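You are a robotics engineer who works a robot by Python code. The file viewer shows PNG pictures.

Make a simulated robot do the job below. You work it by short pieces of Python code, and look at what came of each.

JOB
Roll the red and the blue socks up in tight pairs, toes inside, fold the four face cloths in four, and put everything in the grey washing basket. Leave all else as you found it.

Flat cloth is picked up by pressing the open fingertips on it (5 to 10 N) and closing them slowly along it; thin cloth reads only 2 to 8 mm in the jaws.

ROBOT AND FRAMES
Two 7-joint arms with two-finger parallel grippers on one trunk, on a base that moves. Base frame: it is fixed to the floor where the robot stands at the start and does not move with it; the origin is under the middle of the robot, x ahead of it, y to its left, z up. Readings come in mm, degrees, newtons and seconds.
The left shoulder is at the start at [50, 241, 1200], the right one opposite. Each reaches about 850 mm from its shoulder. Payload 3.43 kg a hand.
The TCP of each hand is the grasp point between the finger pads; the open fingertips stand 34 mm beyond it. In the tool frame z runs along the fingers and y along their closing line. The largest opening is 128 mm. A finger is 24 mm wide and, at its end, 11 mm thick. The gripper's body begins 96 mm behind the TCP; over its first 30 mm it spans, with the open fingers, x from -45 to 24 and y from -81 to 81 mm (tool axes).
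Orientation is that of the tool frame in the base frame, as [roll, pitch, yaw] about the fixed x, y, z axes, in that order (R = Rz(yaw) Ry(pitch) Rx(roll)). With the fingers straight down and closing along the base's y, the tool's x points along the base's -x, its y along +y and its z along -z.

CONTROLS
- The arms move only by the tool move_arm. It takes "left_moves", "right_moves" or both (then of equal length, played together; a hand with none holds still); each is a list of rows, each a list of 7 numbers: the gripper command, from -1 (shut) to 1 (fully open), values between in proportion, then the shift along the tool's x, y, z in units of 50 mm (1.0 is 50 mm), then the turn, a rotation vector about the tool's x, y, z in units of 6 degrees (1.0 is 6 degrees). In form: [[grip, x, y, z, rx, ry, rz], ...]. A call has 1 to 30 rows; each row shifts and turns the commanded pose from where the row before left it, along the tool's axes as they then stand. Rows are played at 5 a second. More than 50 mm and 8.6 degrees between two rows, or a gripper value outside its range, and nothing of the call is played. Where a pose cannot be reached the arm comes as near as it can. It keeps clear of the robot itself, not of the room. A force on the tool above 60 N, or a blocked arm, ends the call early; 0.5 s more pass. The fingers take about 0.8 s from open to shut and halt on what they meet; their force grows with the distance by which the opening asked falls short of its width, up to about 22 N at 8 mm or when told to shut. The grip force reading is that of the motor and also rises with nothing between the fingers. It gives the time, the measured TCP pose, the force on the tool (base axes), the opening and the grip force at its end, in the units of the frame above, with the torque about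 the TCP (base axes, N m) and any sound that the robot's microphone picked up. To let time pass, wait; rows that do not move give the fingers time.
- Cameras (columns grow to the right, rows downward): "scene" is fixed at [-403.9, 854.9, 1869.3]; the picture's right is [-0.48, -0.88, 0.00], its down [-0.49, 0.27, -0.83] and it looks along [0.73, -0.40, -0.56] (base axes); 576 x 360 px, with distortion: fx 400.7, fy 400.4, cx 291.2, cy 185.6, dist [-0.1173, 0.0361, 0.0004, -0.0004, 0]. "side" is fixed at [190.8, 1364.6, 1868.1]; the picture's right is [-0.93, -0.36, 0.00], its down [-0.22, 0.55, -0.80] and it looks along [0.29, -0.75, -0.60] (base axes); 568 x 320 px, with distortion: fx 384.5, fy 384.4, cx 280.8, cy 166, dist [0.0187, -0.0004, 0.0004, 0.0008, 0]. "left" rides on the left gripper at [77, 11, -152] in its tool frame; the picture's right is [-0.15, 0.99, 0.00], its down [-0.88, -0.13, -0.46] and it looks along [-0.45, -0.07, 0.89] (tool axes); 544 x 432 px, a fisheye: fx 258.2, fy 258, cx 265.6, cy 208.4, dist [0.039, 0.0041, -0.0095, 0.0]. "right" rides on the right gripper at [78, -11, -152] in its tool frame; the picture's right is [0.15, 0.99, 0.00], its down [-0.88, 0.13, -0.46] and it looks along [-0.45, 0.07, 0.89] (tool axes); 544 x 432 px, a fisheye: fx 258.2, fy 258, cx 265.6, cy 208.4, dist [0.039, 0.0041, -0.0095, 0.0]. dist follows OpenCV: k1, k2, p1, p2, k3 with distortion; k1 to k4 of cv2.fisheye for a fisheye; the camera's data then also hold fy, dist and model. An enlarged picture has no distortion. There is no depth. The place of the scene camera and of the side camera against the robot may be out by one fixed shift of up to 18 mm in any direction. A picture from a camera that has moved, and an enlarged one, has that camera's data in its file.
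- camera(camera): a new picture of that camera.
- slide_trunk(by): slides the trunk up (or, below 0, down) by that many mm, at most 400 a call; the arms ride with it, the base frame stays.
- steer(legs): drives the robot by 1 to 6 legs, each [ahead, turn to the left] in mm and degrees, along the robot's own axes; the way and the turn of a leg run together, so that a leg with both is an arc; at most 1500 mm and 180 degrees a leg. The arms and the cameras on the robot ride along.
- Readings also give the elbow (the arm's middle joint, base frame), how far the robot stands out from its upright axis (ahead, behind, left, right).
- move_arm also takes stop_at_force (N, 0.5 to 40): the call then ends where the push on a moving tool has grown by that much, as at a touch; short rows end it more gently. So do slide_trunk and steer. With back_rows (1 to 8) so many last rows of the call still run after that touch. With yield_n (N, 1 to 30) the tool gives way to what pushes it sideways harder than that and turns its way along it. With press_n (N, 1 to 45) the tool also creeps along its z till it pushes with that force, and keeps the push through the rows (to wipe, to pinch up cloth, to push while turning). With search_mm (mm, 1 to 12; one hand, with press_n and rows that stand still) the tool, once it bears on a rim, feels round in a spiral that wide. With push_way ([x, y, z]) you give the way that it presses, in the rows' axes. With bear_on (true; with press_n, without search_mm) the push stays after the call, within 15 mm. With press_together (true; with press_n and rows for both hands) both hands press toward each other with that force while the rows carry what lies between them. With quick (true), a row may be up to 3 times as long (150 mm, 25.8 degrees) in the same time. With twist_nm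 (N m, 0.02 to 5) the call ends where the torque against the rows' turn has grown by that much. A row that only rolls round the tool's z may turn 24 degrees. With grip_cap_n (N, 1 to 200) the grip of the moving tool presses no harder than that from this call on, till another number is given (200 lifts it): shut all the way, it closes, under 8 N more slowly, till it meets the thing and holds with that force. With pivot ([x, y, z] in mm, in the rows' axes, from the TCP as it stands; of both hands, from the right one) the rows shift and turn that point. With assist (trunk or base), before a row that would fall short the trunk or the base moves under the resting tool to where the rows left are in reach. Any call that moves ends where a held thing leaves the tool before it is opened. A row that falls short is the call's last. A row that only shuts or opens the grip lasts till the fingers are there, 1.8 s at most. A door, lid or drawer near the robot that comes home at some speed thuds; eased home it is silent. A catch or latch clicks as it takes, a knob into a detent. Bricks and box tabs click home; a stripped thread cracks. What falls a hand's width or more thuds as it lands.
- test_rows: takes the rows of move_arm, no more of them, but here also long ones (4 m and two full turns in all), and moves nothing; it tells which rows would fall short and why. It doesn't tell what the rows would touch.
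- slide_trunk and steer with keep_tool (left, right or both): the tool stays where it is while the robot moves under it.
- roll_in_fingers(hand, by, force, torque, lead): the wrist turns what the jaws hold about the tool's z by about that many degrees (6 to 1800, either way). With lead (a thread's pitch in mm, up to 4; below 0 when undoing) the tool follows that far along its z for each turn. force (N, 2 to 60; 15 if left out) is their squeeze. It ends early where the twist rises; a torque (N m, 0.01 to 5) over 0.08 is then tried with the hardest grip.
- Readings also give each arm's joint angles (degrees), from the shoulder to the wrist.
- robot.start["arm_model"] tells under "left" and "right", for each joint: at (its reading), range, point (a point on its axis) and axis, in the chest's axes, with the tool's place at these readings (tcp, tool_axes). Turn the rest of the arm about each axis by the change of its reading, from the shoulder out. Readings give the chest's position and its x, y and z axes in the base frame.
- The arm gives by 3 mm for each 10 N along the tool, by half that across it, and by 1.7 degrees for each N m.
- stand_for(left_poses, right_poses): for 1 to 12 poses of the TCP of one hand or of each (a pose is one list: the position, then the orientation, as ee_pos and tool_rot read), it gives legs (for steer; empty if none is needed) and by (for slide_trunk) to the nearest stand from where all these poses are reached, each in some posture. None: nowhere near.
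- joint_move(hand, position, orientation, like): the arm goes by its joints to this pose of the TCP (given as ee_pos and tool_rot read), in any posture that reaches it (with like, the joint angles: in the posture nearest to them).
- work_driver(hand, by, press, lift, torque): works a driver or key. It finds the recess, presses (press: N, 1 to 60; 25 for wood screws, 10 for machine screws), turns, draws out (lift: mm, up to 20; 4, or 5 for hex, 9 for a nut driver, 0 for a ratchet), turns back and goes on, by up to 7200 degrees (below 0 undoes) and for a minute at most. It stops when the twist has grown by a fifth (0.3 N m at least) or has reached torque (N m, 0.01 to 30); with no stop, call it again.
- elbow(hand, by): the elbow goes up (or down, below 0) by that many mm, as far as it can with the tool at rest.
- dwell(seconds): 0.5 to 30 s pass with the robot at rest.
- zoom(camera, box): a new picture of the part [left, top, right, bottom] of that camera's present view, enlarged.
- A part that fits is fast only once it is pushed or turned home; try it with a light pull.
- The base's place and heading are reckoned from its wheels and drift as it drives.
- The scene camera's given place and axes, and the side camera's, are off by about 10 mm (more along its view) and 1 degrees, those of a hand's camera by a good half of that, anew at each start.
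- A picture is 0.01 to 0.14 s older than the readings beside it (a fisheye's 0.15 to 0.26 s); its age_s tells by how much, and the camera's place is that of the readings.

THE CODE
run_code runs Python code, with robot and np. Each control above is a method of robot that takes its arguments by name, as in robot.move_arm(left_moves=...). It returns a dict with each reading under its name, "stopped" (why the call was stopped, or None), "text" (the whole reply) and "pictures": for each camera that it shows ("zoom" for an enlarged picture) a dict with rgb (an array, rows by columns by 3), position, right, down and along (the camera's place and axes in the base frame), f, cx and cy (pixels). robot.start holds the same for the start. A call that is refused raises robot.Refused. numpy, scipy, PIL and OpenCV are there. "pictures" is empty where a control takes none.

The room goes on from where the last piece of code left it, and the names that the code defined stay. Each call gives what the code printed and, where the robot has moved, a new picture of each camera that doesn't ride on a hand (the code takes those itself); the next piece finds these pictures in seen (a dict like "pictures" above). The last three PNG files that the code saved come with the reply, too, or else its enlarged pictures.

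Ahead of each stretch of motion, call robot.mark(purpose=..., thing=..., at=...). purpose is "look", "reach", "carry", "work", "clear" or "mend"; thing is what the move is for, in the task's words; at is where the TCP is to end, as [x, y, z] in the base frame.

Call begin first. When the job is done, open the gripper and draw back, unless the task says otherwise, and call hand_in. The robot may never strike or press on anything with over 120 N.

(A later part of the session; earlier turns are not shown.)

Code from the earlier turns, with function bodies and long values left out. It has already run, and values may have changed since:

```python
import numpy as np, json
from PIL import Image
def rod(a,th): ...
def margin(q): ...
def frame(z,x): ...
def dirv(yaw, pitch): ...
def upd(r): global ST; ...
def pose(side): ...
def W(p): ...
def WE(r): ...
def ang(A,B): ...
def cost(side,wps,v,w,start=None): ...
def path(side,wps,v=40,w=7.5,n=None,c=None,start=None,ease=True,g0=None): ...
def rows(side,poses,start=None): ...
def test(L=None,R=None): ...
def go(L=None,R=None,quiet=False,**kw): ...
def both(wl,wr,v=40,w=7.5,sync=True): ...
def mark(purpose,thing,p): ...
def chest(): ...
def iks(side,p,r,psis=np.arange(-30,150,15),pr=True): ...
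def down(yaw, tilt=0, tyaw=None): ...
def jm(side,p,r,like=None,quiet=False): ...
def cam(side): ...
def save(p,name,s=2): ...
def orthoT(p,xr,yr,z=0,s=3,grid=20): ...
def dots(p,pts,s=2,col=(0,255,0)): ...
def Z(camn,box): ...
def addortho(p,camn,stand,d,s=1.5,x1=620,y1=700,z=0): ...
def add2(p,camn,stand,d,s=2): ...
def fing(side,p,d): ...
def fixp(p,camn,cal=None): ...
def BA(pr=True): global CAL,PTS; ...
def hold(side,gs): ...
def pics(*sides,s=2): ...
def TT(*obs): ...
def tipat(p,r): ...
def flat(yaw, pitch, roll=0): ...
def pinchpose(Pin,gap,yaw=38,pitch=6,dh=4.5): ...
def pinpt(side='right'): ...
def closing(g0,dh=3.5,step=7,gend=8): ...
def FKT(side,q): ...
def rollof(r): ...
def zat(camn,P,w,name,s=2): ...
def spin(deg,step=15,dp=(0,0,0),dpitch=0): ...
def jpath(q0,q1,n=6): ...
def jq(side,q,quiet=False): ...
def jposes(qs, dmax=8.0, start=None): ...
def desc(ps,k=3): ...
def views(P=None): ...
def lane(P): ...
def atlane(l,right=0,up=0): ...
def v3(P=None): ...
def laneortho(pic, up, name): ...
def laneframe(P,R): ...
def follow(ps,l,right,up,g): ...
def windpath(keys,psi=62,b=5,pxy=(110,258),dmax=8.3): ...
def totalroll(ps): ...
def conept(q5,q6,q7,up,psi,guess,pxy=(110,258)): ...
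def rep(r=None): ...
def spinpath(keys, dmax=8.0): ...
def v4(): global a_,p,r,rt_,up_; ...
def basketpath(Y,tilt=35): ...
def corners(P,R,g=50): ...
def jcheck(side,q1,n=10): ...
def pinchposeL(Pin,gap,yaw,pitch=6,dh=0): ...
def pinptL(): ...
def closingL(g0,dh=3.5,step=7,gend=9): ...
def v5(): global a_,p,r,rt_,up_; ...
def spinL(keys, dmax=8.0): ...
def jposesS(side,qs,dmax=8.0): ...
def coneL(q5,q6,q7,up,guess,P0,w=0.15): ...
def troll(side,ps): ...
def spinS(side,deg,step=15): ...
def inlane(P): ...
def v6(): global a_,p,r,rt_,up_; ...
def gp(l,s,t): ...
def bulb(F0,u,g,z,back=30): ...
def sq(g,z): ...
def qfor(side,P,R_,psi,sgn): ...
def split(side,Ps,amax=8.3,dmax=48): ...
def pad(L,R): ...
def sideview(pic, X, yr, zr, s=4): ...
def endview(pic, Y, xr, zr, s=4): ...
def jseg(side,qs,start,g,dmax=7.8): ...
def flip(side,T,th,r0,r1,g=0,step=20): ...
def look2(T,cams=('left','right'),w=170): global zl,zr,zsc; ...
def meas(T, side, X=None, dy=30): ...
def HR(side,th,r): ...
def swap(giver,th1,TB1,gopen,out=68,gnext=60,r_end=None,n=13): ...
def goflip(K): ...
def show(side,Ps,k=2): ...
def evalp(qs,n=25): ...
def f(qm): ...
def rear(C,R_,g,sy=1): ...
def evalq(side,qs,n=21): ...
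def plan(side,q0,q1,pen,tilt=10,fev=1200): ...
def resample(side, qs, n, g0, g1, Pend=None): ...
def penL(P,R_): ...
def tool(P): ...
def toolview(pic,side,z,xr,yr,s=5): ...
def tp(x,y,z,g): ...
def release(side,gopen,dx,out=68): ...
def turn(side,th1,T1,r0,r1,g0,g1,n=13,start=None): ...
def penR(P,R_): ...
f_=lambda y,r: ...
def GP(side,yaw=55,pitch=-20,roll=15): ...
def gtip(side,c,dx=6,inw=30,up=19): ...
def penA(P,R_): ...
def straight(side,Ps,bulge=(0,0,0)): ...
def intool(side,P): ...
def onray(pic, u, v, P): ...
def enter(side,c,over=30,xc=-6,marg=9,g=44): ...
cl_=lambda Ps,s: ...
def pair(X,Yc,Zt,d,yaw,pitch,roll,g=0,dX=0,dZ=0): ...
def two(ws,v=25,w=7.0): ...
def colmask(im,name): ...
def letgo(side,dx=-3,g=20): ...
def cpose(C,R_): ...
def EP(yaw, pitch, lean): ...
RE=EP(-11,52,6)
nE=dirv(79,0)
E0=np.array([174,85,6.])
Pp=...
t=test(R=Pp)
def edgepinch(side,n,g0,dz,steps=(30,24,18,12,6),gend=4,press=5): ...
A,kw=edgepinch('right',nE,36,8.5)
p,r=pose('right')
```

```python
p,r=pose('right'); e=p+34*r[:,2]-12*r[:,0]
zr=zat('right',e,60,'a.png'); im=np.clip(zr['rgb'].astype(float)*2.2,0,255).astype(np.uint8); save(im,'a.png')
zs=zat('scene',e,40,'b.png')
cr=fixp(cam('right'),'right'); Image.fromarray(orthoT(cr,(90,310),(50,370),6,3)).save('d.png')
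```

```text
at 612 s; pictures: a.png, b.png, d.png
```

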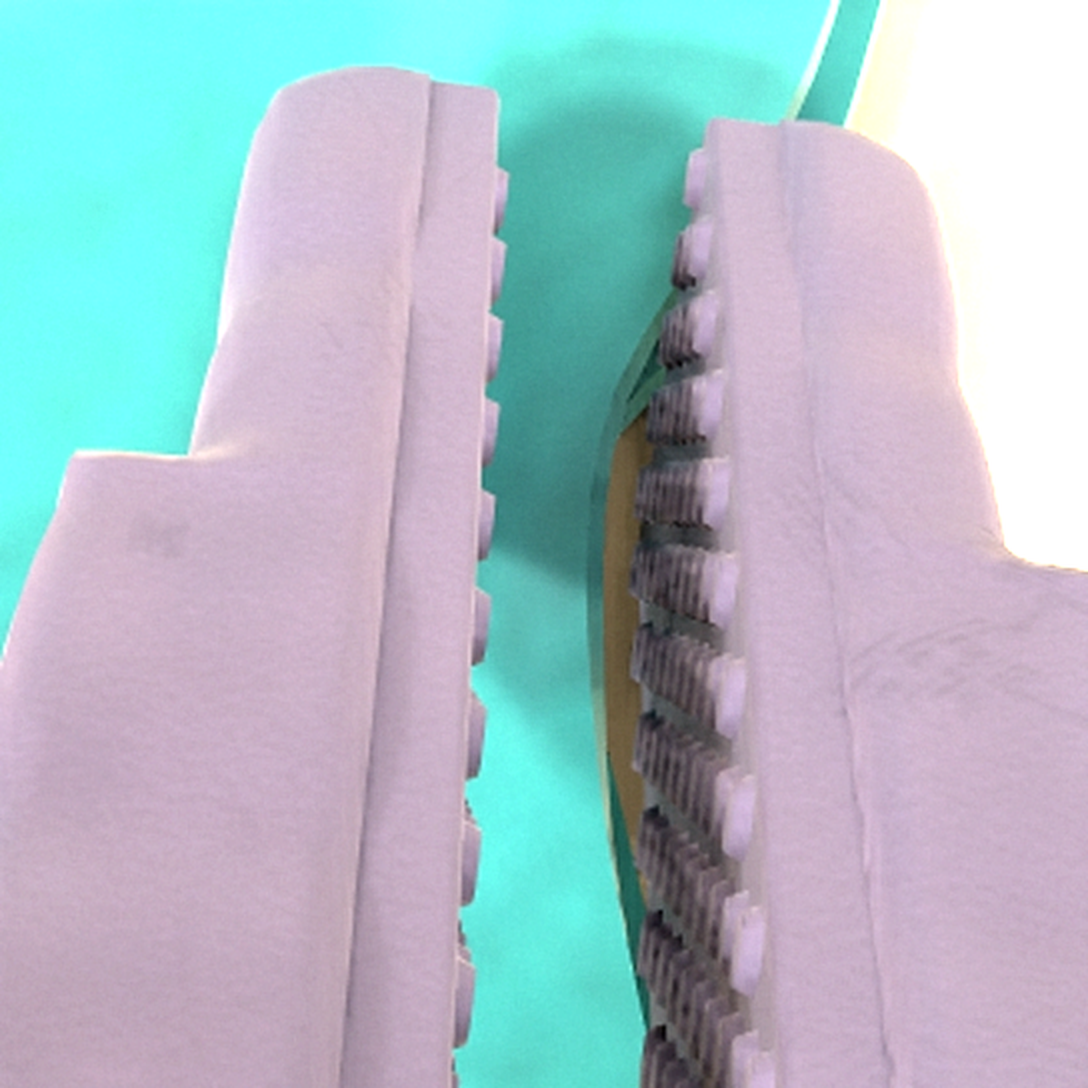

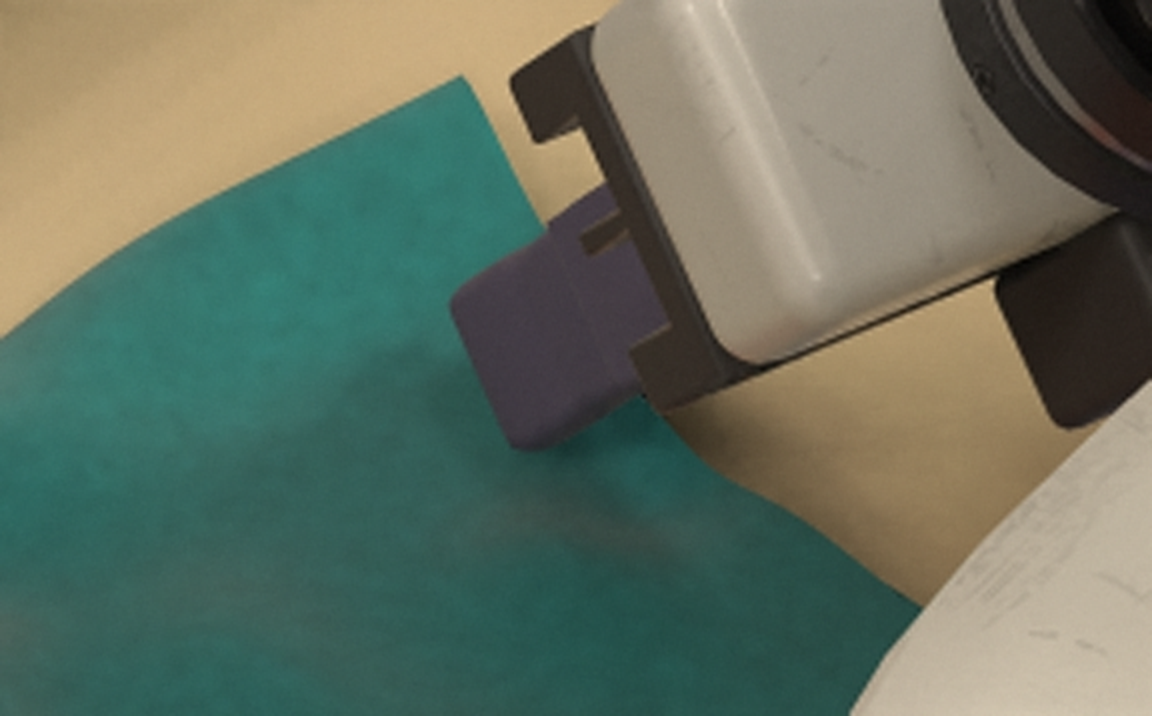

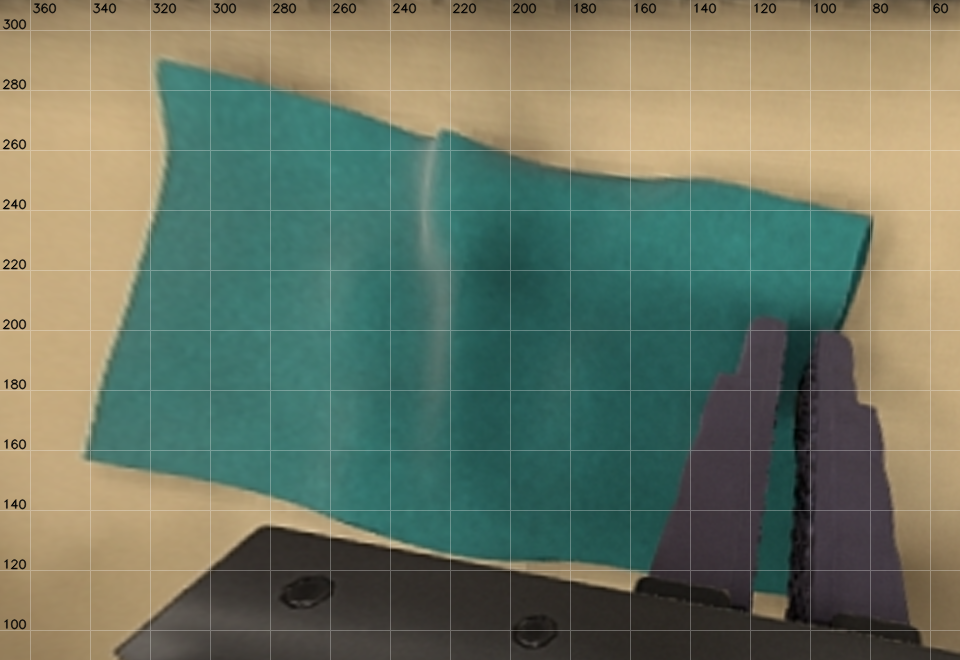

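```python
RE=EP(-11,62,4); p,r=pose('right')
E0=np.array([176,90,6.]); Cc=E0+16*nE
Pp=[(p+[0,0,3],r,8),(p+[0,0,7],r,20)]+path('right',[(cpose(Cc+[0,0,11],RE),RE,64)],start=(p+[0,0,7],r),g0=30,n=3)+[(cpose(Cc+[0,0,10],RE),RE,64)]
t=test(R=Pp)
if 'every row' in t:
    mark('mend','teal face cloth',cpose(Cc,RE)); go(R=Pp)
    cr=fixp(cam('right'),'right'); Image.fromarray(orthoT(cr,(90,310),(50,370),6,3)).save('d.png')
```

```text
test 6 rows: every row is in reach
L p [110.4 383.8  94.6] z [ 0.29 -0.72 -0.63] x [0.93 0.38 0.  ] F [-2.5  1.   1.1] gap 20.1 gf 0.0 q [ 110.   44. -144.  122.  -28.   -5.   23.]
R p [173.2 104.4  49. ] z [ 0.47 -0.02 -0.88] x [ 0.86 -0.2   0.46] F [ 1.5 -0.3  1.1] gap 63.6 gf 0.0 q [  43.   48.  -58.  119. -144.   86.   71.]
t 613.1 stopped None chestz 1131.3 {}
at 613 s; pictures: scene, side, d.png
```

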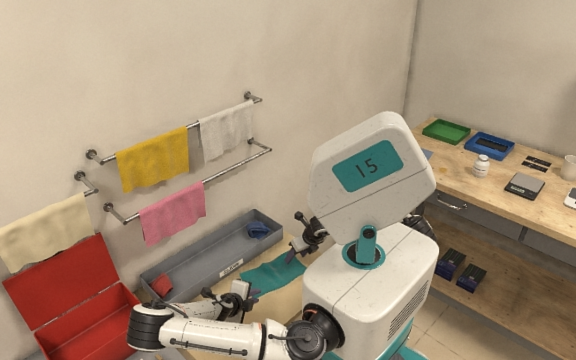

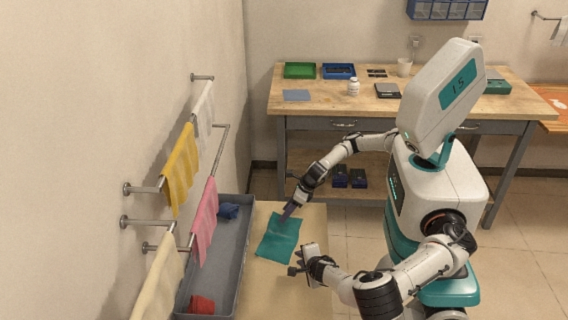

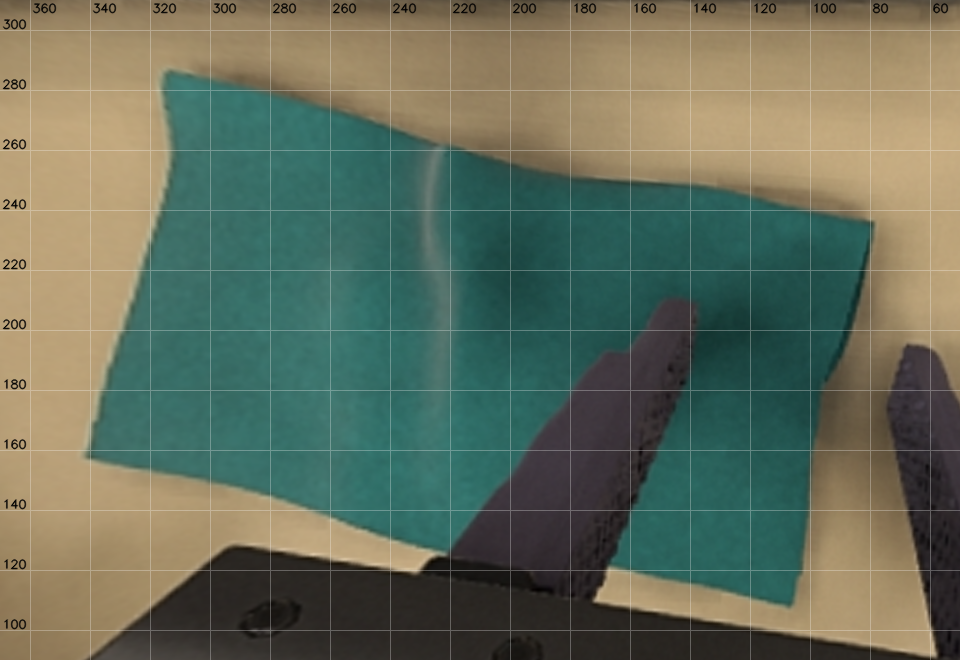

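```python
RE=EP(-11,62,3); Cc=np.array([176,97,6.])+15*nE
def edgepinch2(side,Cc,R_,n,g0,step=7,gend=6,press=6,z=6.0):
    p,r=pose(side); pw=[float(x) for x in R_.T@np.array([0,0,-1.])]; p1=cpose([Cc[0],Cc[1],z],R_)
    A=[(p1+[0,0,6],R_,g0),(p1+[0,0,2],R_,g0),(p1,R_,g0),(p1,R_,g0),(p1,R_,g0)]
    prev=g0
    for g in np.arange(g0-step,gend+3,-step):
        A.append((p1+n*(g0-(g+prev)/2)/2,R_,float(g))); prev=g
    A+=[(p1+n*(g0-gend-3)/2,R_,0),(p1+n*(g0-gend)/2,R_,0),(p1+n*(g0-gend)/2,R_,0),(p1+n*(g0-gend)/2,R_,0)]
    return A,dict(press_n=press,push_way=pw)
A,kw=edgepinch2('right',Cc,RE,nE,64)
mark('reach','teal face cloth',A[-1][0]); go(R=A,**kw)
p,r=pose('right'); e=p+34*r[:,2]-12*r[:,0]; print('edge',e)
zr=zat('right',e,200,'a.png'); zd=zat('side',e,70,'b.png'); zl=zat('left',e,110,'c.png')
```

```text
L p [110.3 384.   94.5] z [ 0.29 -0.72 -0.63] x [0.93 0.38 0.  ] F [-2.9  1.   1.3] gap 20.1 gf 0.0 q [ 110.   44. -144.  122.  -28.   -5.   23.]
R p [179.  138.7  42.3] z [ 0.47 -0.04 -0.88] x [ 0.86 -0.19  0.47] F [ 0.8 -1.2  5.9] gap 5.4 gf 5.2 q [  44.   40.  -61.  116. -148.   90.   73.]
t 616.4 stopped None chestz 1131.3 {}
edge [184.57 139.54   6.69]
at 616 s; pictures: scene, side, a.png, b.png, c.png
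```

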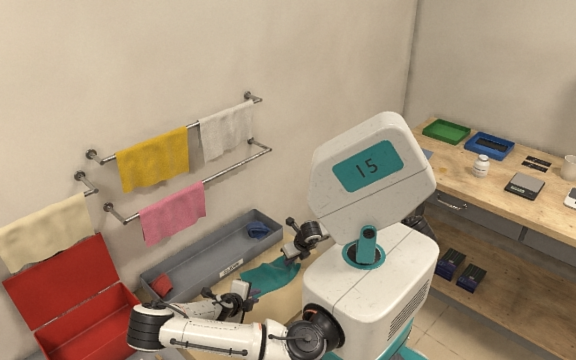

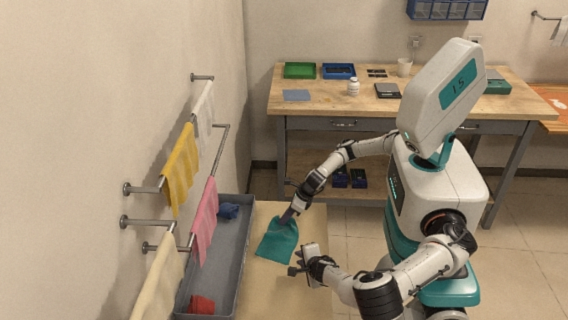

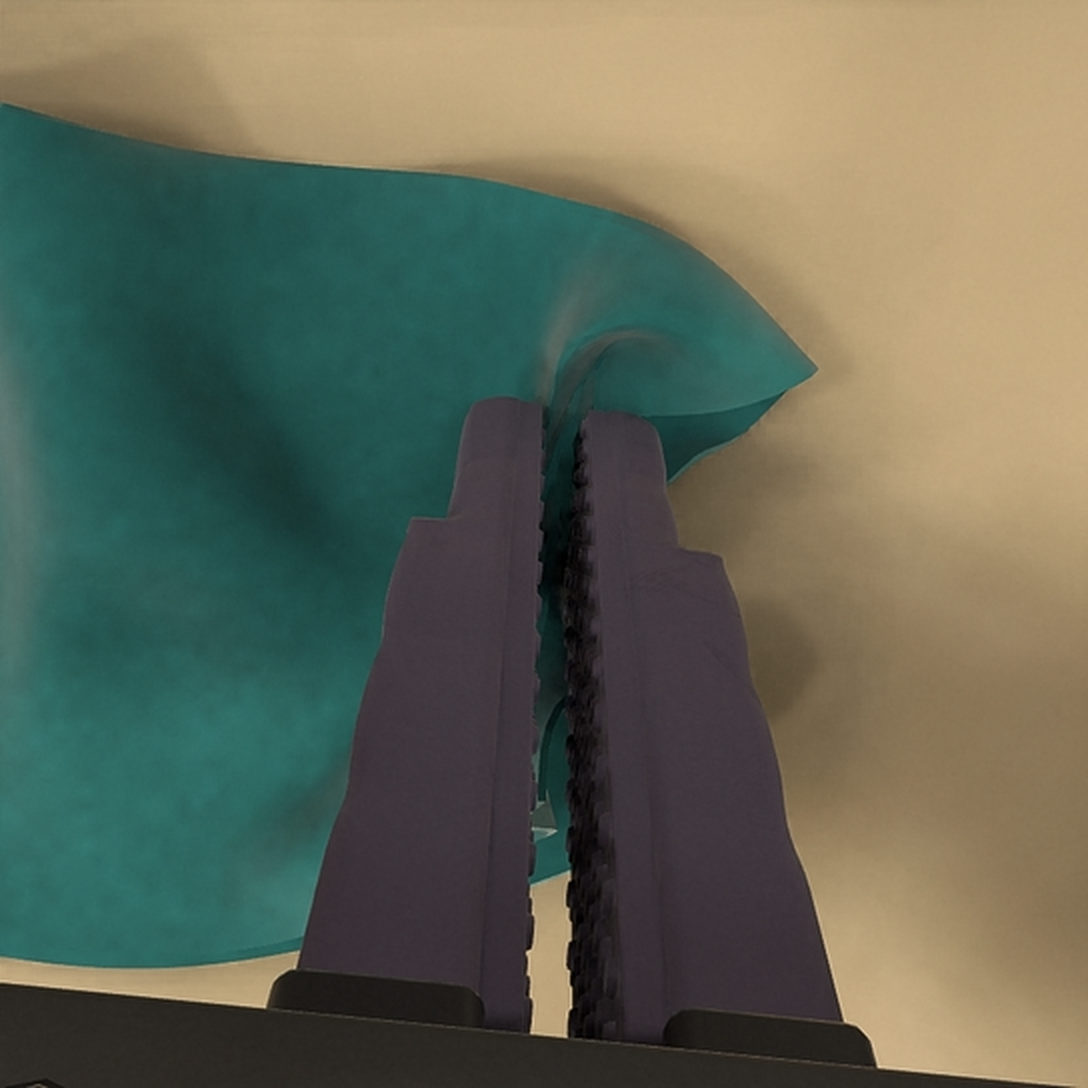

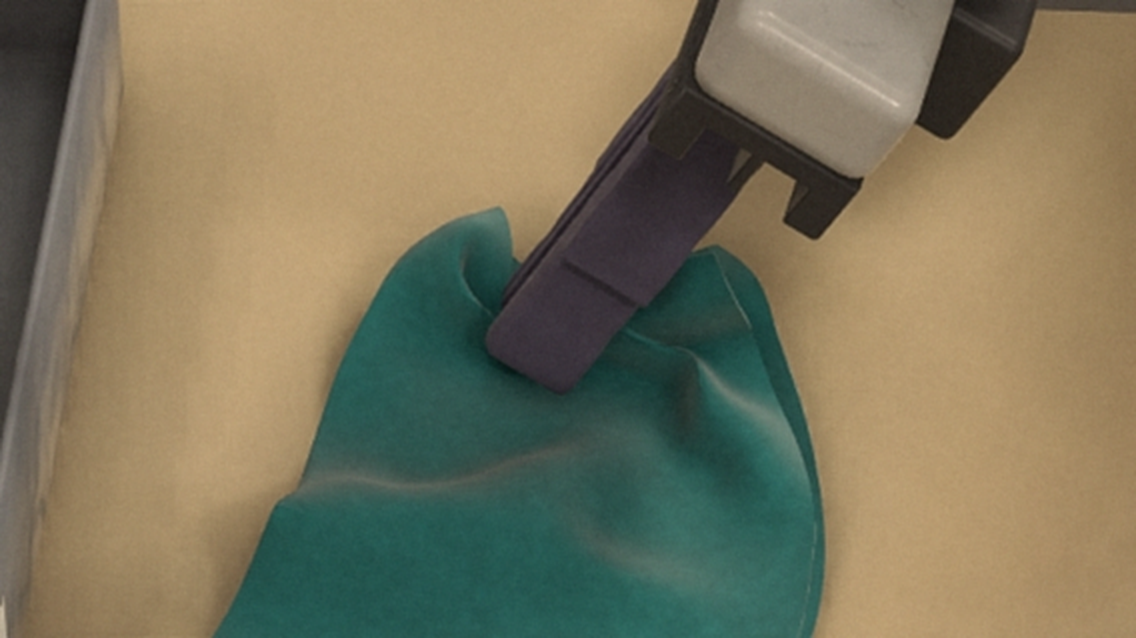

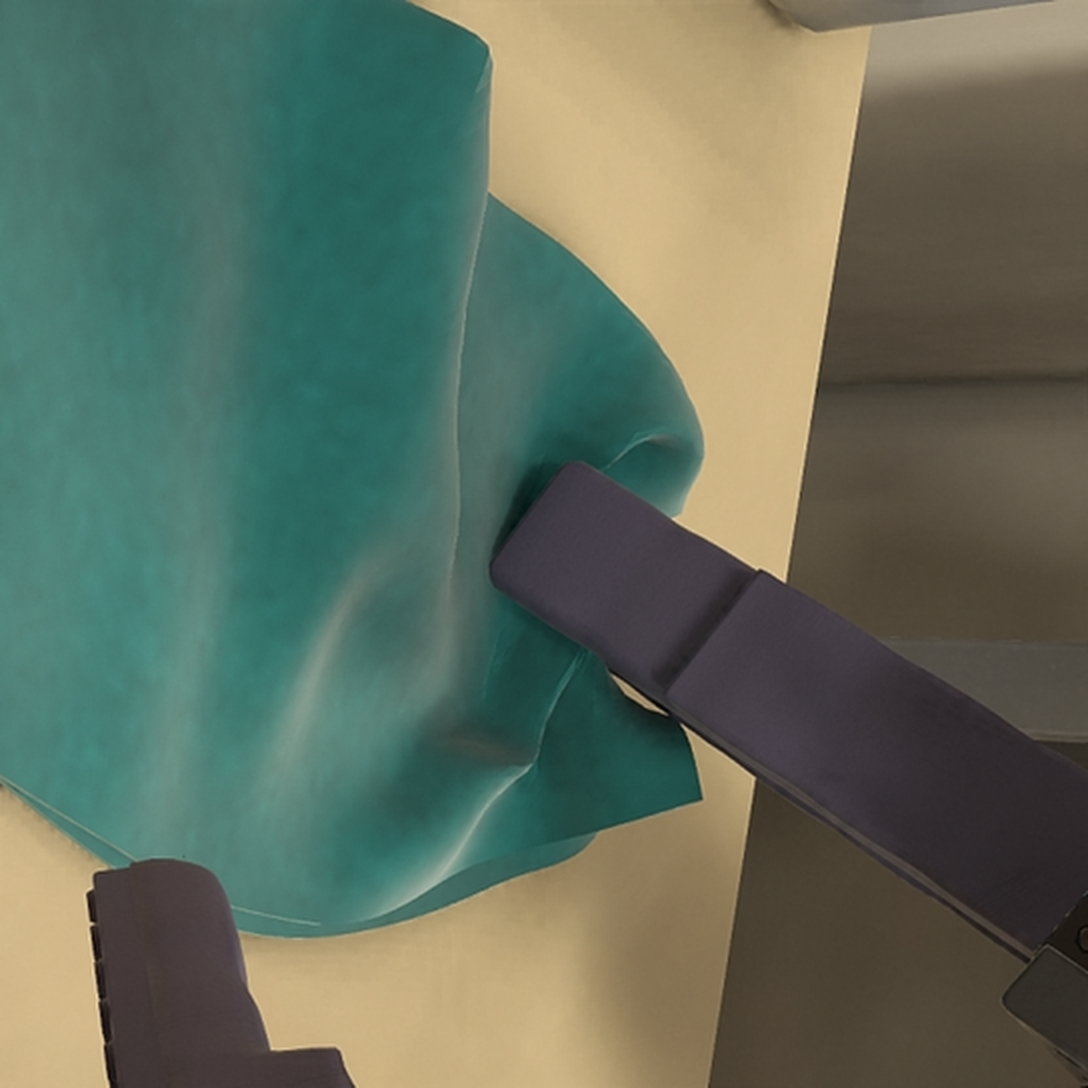

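```python
cr=fixp(cam('right'),'right'); save(cr,'a.png'); Image.fromarray(orthoT(cr,(60,320),(-60,370),3,2.5)).save('d.png')
Rs=flat(48,0,-90)
iks('right',tipat([185,-10,0],Rs),Rs,np.arange(0,120,15))
Rb=flat(0,48,0); iks('right',tipat([400,165,310],Rb),Rb,np.arange(45,135,15))
```

```text
right [162.25 -35.27   0.  ]
    0 [  5.  17.  35.  63. 101. -88. 167.] elb [-216.  -24.   85.] m 5
    0 [  5.  17.  35.  63. -79.  88. -13.] elb [-216.  -24.   85.] m 27
    15 [  1.  23.  24.  63. 114. -80. 165.] elb [-234.  -55.   95.] m 7
    15 [  1.  23.  24.  63. -66.  80. -15.] elb [-234.  -55.   95.] m 35
    30 [ -2.  31.  12.  63. 128. -73. 161.] elb [-246.  -86.  111.] m 11
    30 [ -2.  31.  12.  63. -52.  73. -19.] elb [-246.  -86.  111.] m 42
    45 [ -3.  38.   0.  63. 143. -68. 155.] elb [-249. -117.  132.] m 17
    45 [ -3.  38.   0.  63. -37.  68. -25.] elb [-249. -117.  132.] m 47
    60 [ -1.  46. -14.  63. 158. -64. 147.] elb [-243. -144.  157.] m 6
    60 [ -1.  46. -14.  63. -22.  64. -33.] elb [-243. -144.  157.] m 51
    75 [  3.  53. -30.  63.  -5.  62. -42.] elb [-230. -167.  183.] m 53
    90 [ 12.  59. -50.  63.  12.  62. -51.] elb [-209. -182.  210.] m 53
    105 [  26.   63.  -75.   63. -151.  -65.  121.] elb [-183. -191.  235.] m 13
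    105 [ 26.  63. -75.  63.  29.  65. -59.] elb [-183. -191.  235.] m 50
right [377.25 165.   335.27]
    45 [  76.   14.  -38.   76.   30.  -97. -148.] elb [ 41.  15. 321.] m 18
    45 [  76.   14.  -38.   76. -150.   97.   32.] elb [ 41.  15. 321.] m 14
    60 [  83.   20.  -52.   76.   43.  -92. -141.] elb [ 37. -16. 353.] m 23
    60 [  83.   20.  -52.   76. -137.   92.   39.] elb [ 37. -16. 353.] m 23
    75 [  92.   25.  -67.   76.   54.  -85. -134.] elb [ 31. -37. 392.] m 30
    75 [  92.   25.  -67.   76. -126.   85.   46.] elb [ 31. -37. 392.] m 30
    90 [ 101.   27.  -83.   76.   65.  -77. -129.] elb [ 21. -48. 435.] m 38
    90 [ 101.   27.  -83.   76. -115.   77.   51.] elb [ 21. -48. 435.] m 38
    105 [ 112.   27. -100.   76.   76.  -68. -126.] elb [  8. -47. 478.] m 46
    105 [ 112.   27. -100.   76. -104.   68.   54.] elb [  8. -47. 478.] m 47
    120 [ 121.   24. -116.   76.   87.  -59. -125.] elb [ -6. -34. 519.] m 31
    120 [ 121.   24. -116.   76.  -93.   59.   55.] elb [ -6. -34. 519.] m 31
at 616 s; pictures: a.png, d.png
```

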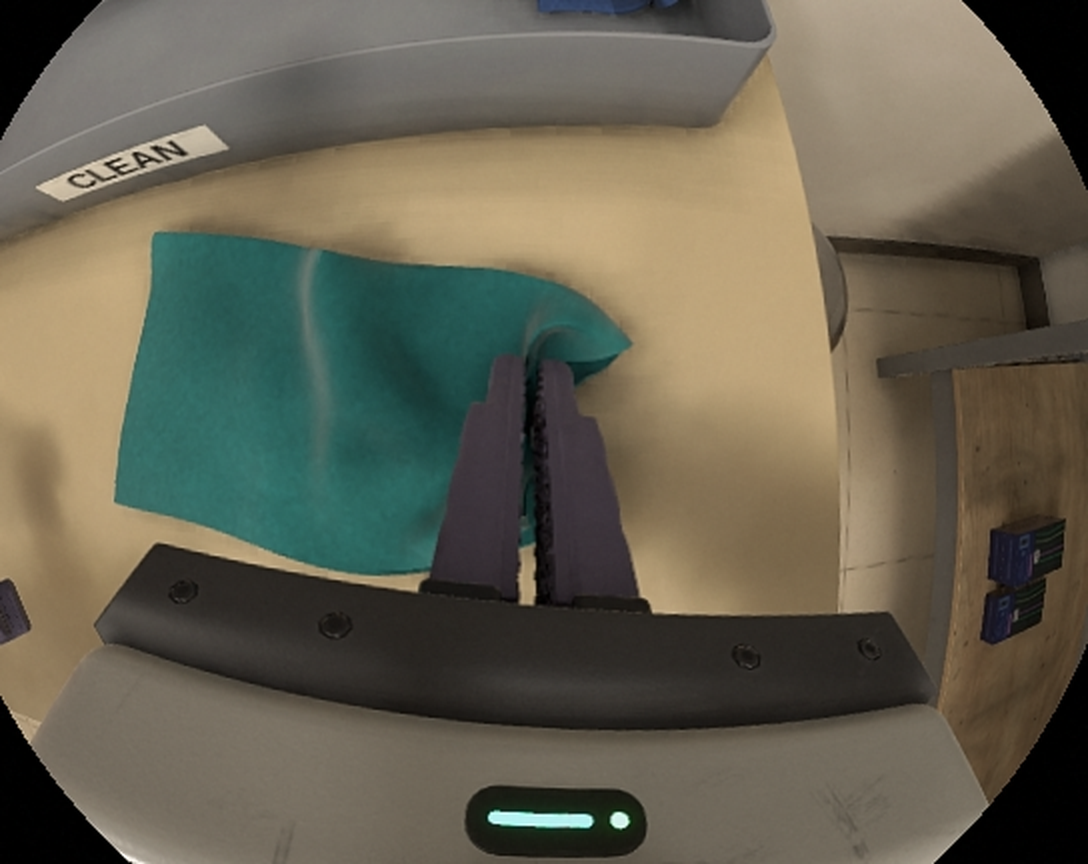

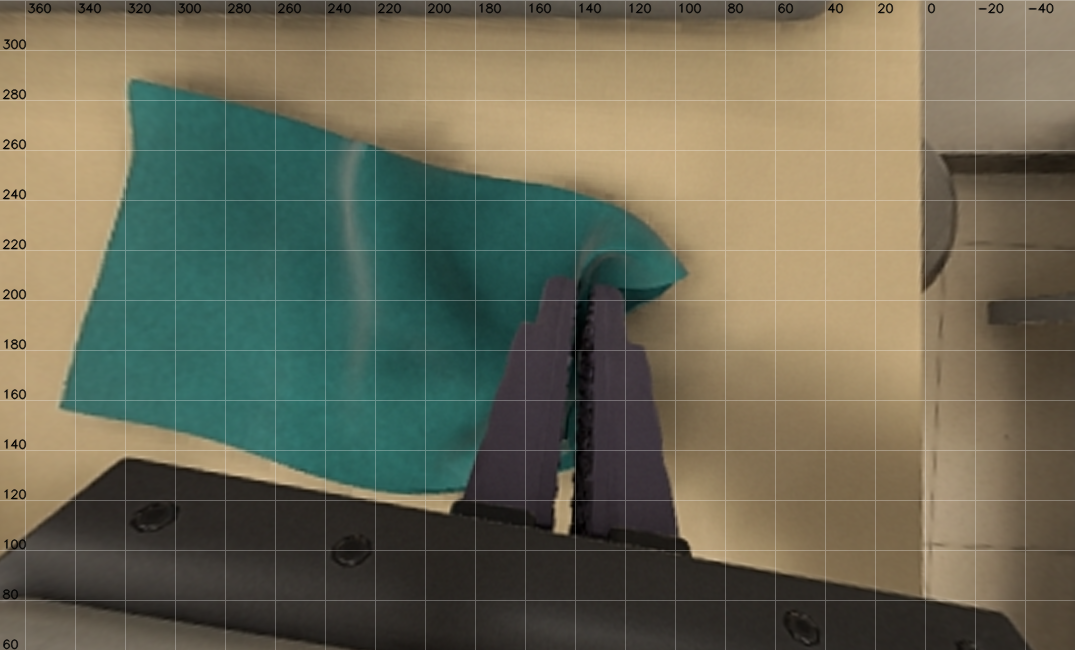

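```python
p,r=pose('right'); R0_=EP(0,58,0)
Pp=[(p+[0,0,1],r,0),(p+[0,-2,4],r,0)]+path('right',[(cpose([180,90,18],EP(-4,60,0)),EP(-4,60,0),0),(cpose([178,22,12],R0_),R0_,0)],start=(p+[0,-2,4],r),v=18)
t=test(R=Pp)
if 'every row' in t:
    mark('mend','teal face cloth',Pp[-1][0]); go(R=Pp)
    cr=fixp(cam('right'),'right'); Image.fromarray(orthoT(cr,(60,320),(-60,300),6,3)).save('d.png'); zd=zat('side',np.array([180,60,10.]),100,'b.png')
```

```text
test 10 rows: every row is in reach
L p [110.5 384.   94.4] z [ 0.29 -0.72 -0.63] x [0.93 0.38 0.  ] F [-2.9  0.6  0.7] gap 20.1 gf 0.1 q [ 110.   44. -144.  122.  -28.   -5.   23.]
R p [171.   21.9  45.3] z [ 0.53 -0.   -0.85] x [ 0.85 -0.    0.53] F [1.6 1.1 1. ] gap 5.1 gf 3.6 q [  38.   65.  -56.  121. -141.   68.   56.]
t 618.9 stopped None chestz 1131.3 {}
at 619 s; pictures: scene, side, d.png, b.png
```

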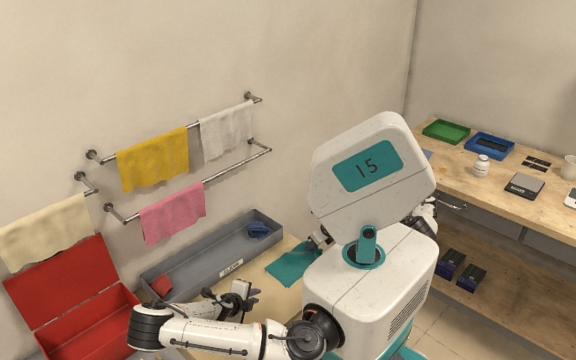

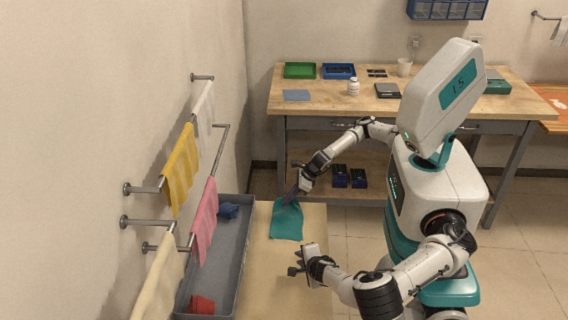

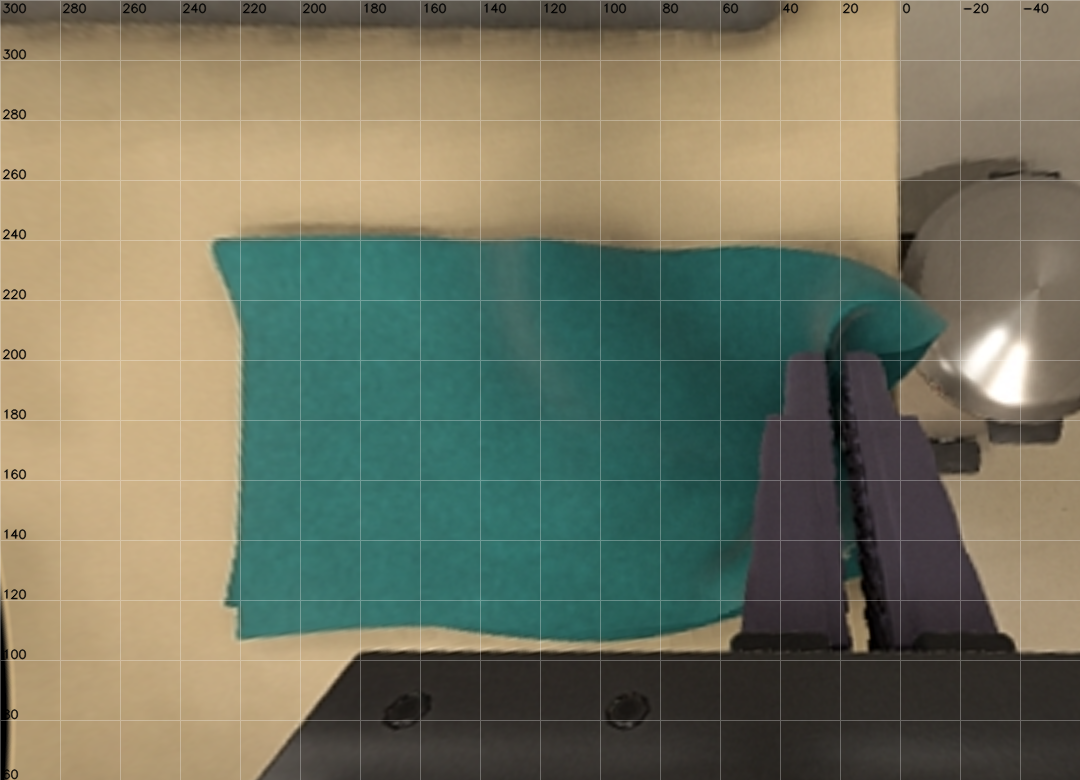

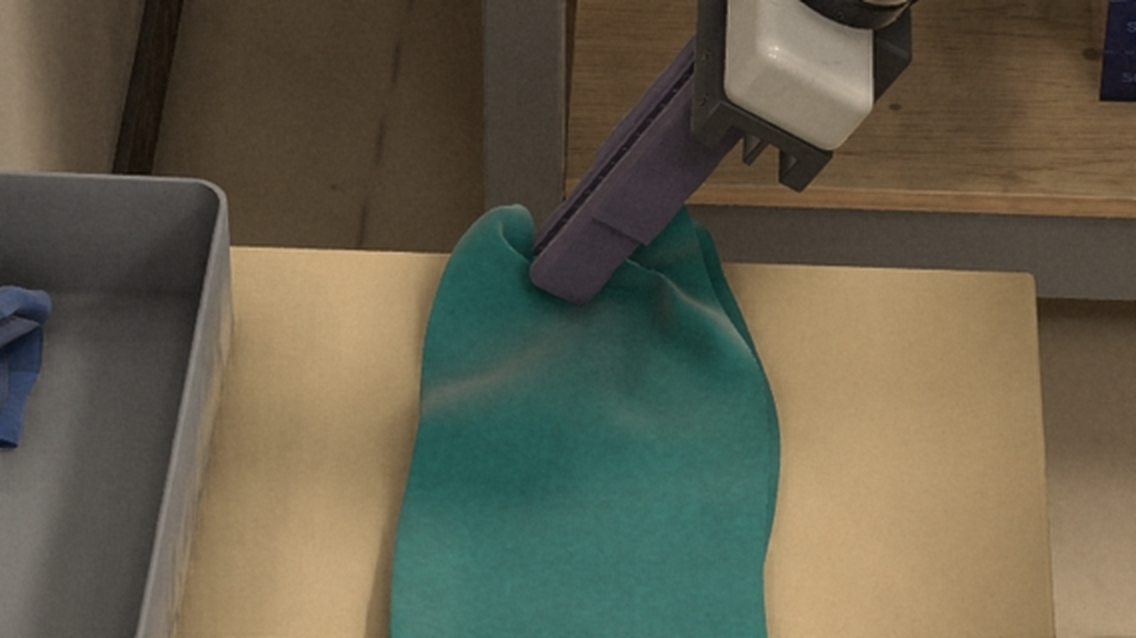

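```python
ps_=cam('scene'); pd_=cam('side'); pr_=cam('right')
save(ps_,'a.png'); save(pd_,'b.png'); save(pr_,'c.png')
```

```text
at 619 s; pictures: a.png, b.png, c.png
```

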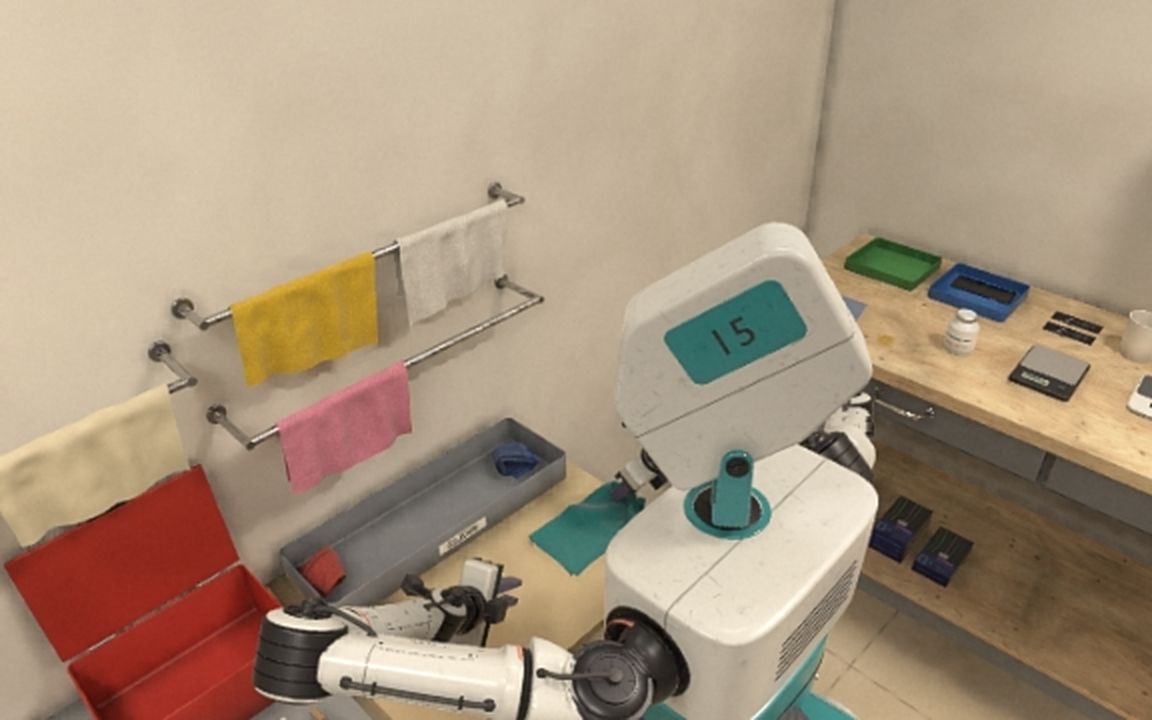

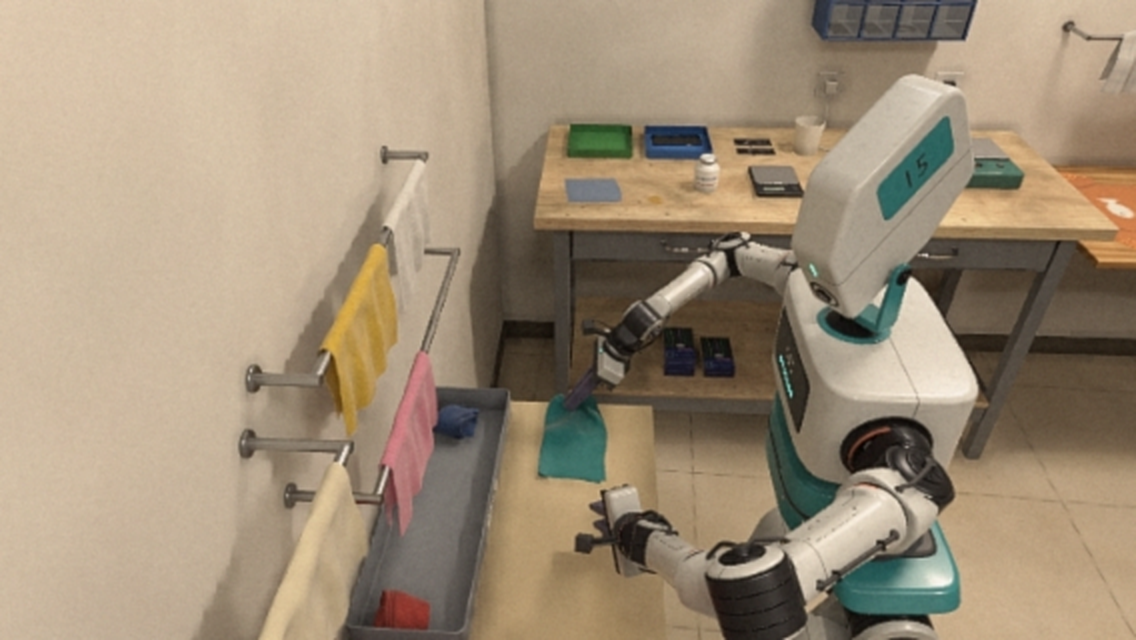

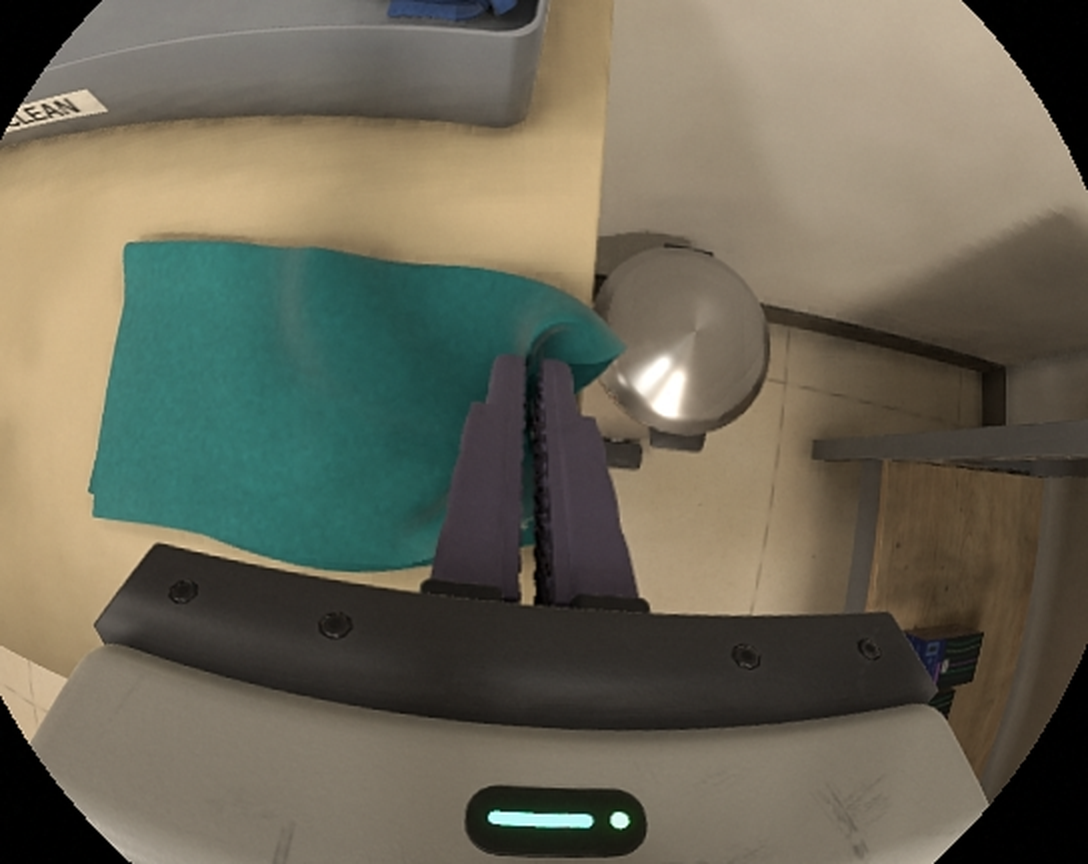

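```python
p,r=pose('right')
mark('clear','teal face cloth',p+[-10,-40,45])
A=[(p+[0,-1,-2],r,0),(p+[0,-5,-2],r,18),(p+[0,-12,-2],r,32),(p+[0,-18,-2],r,42),(p+[0,-19,0],r,42),(p+[-1,-20,6],r,42),(p+[-4,-24,18],r,42),(p+[-8,-32,34],r,42),(p+[-10,-40,45],r,42)]
go(R=A)
pr_=fixp(cam('right'),'right'); save(pr_,'a.png')
save(orthoT(pr_,(60,300),(-80,260),z=5,s=3),'b.png',1) if not isinstance(orthoT(pr_,(60,300),(-80,260),z=5,s=3),Image.Image) else orthoT(pr_,(60,300),(-80,260),z=5,s=3).save('b.png')
zat('side',(170,60,0),110,'c.png')
```

```text
L p [110.5 384.   94.3] z [ 0.29 -0.72 -0.63] x [0.93 0.38 0.  ] F [-2.7  0.7  0.8] gap 20.1 gf 0.1 q [ 110.   44. -144.  122.  -28.   -5.   23.]
R p [160.4 -17.8  89.5] z [ 0.53  0.01 -0.85] x [0.85 0.   0.53] F [3.6 0.3 0. ] gap 42.2 gf 0.0 q [  39.   75.  -52.  124. -130.   66.   51.]
t 621.1 stopped None chestz 1131.3 {}
at 621 s; pictures: scene, side, a.png, b.png, c.png
```

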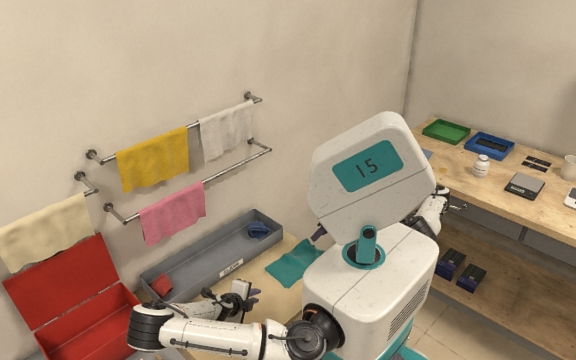

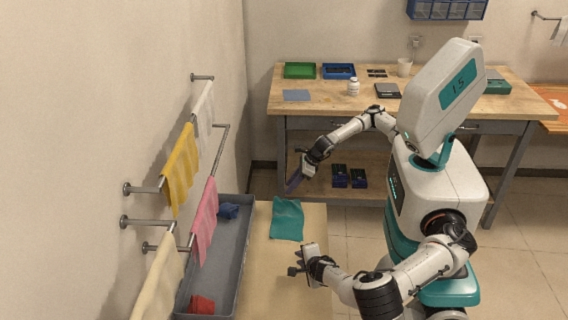

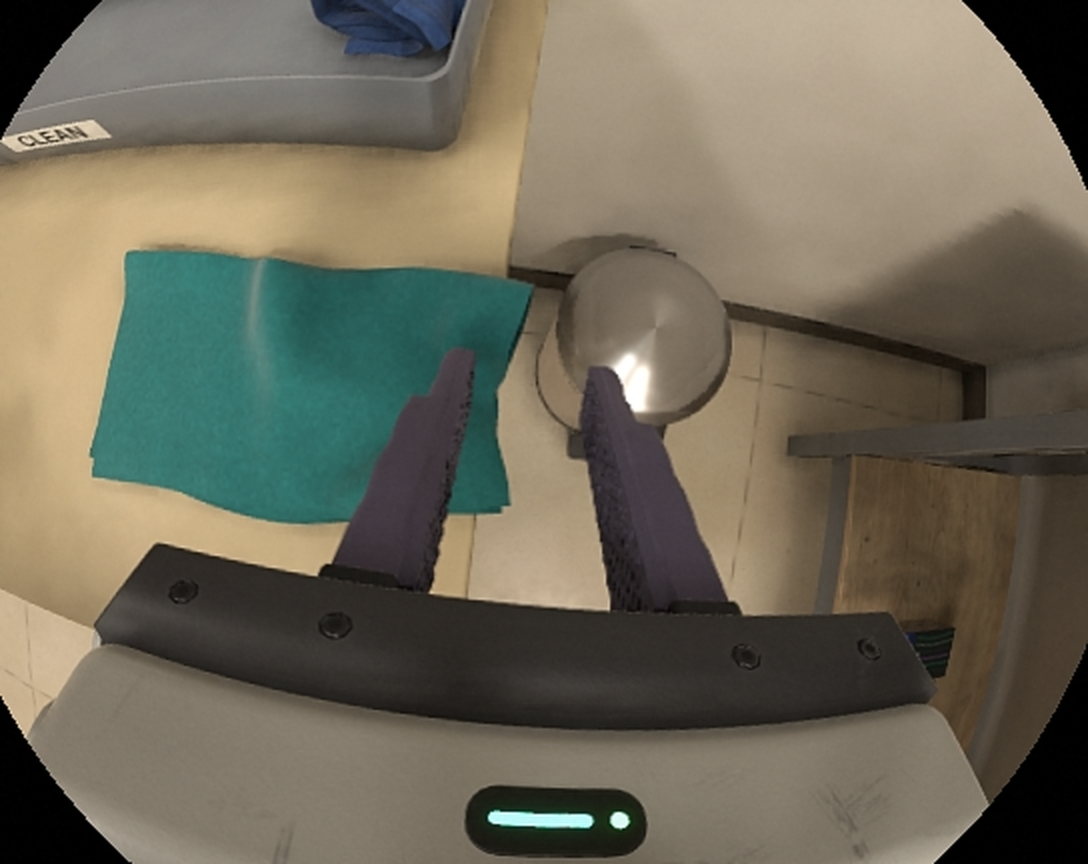

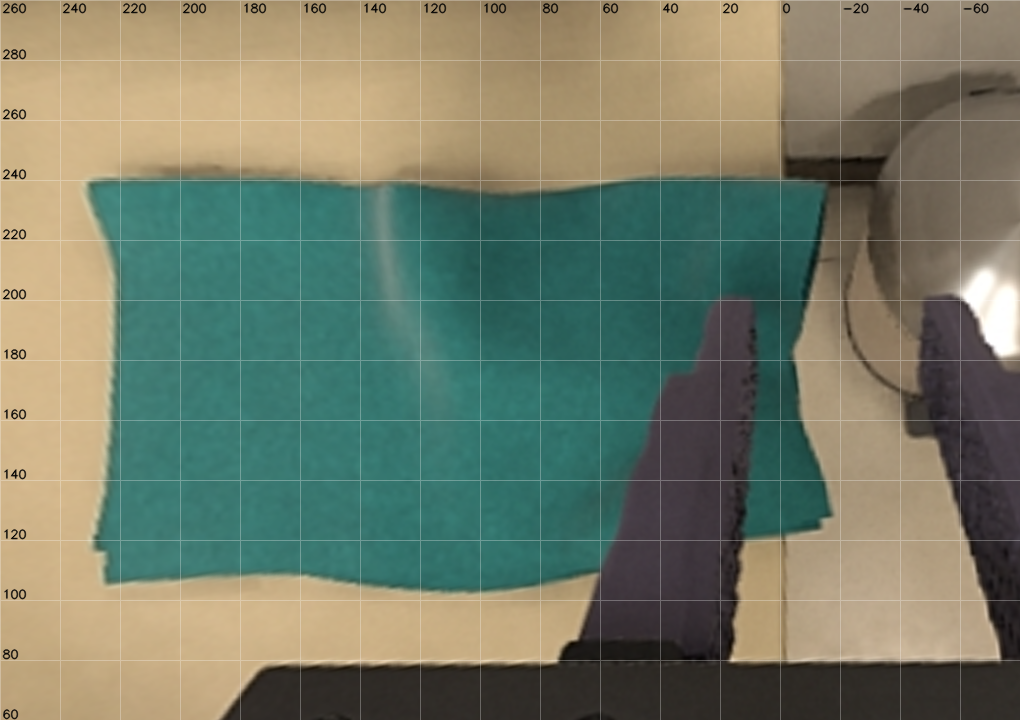

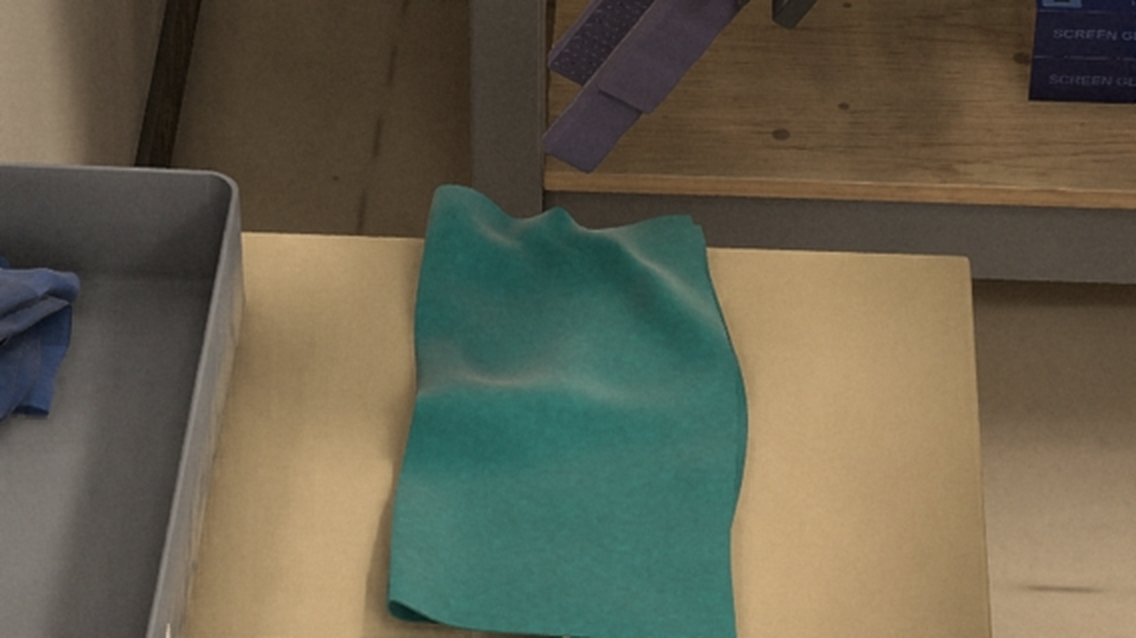

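```python
z1=zat('right',(180,5,5),170,'a.png'); z2=zat('side',(180,5,5),60,'b.png'); z3=zat('left',(180,20,5),130,'c.png')
```

```text
at 621 s; pictures: a.png, b.png, c.png
```

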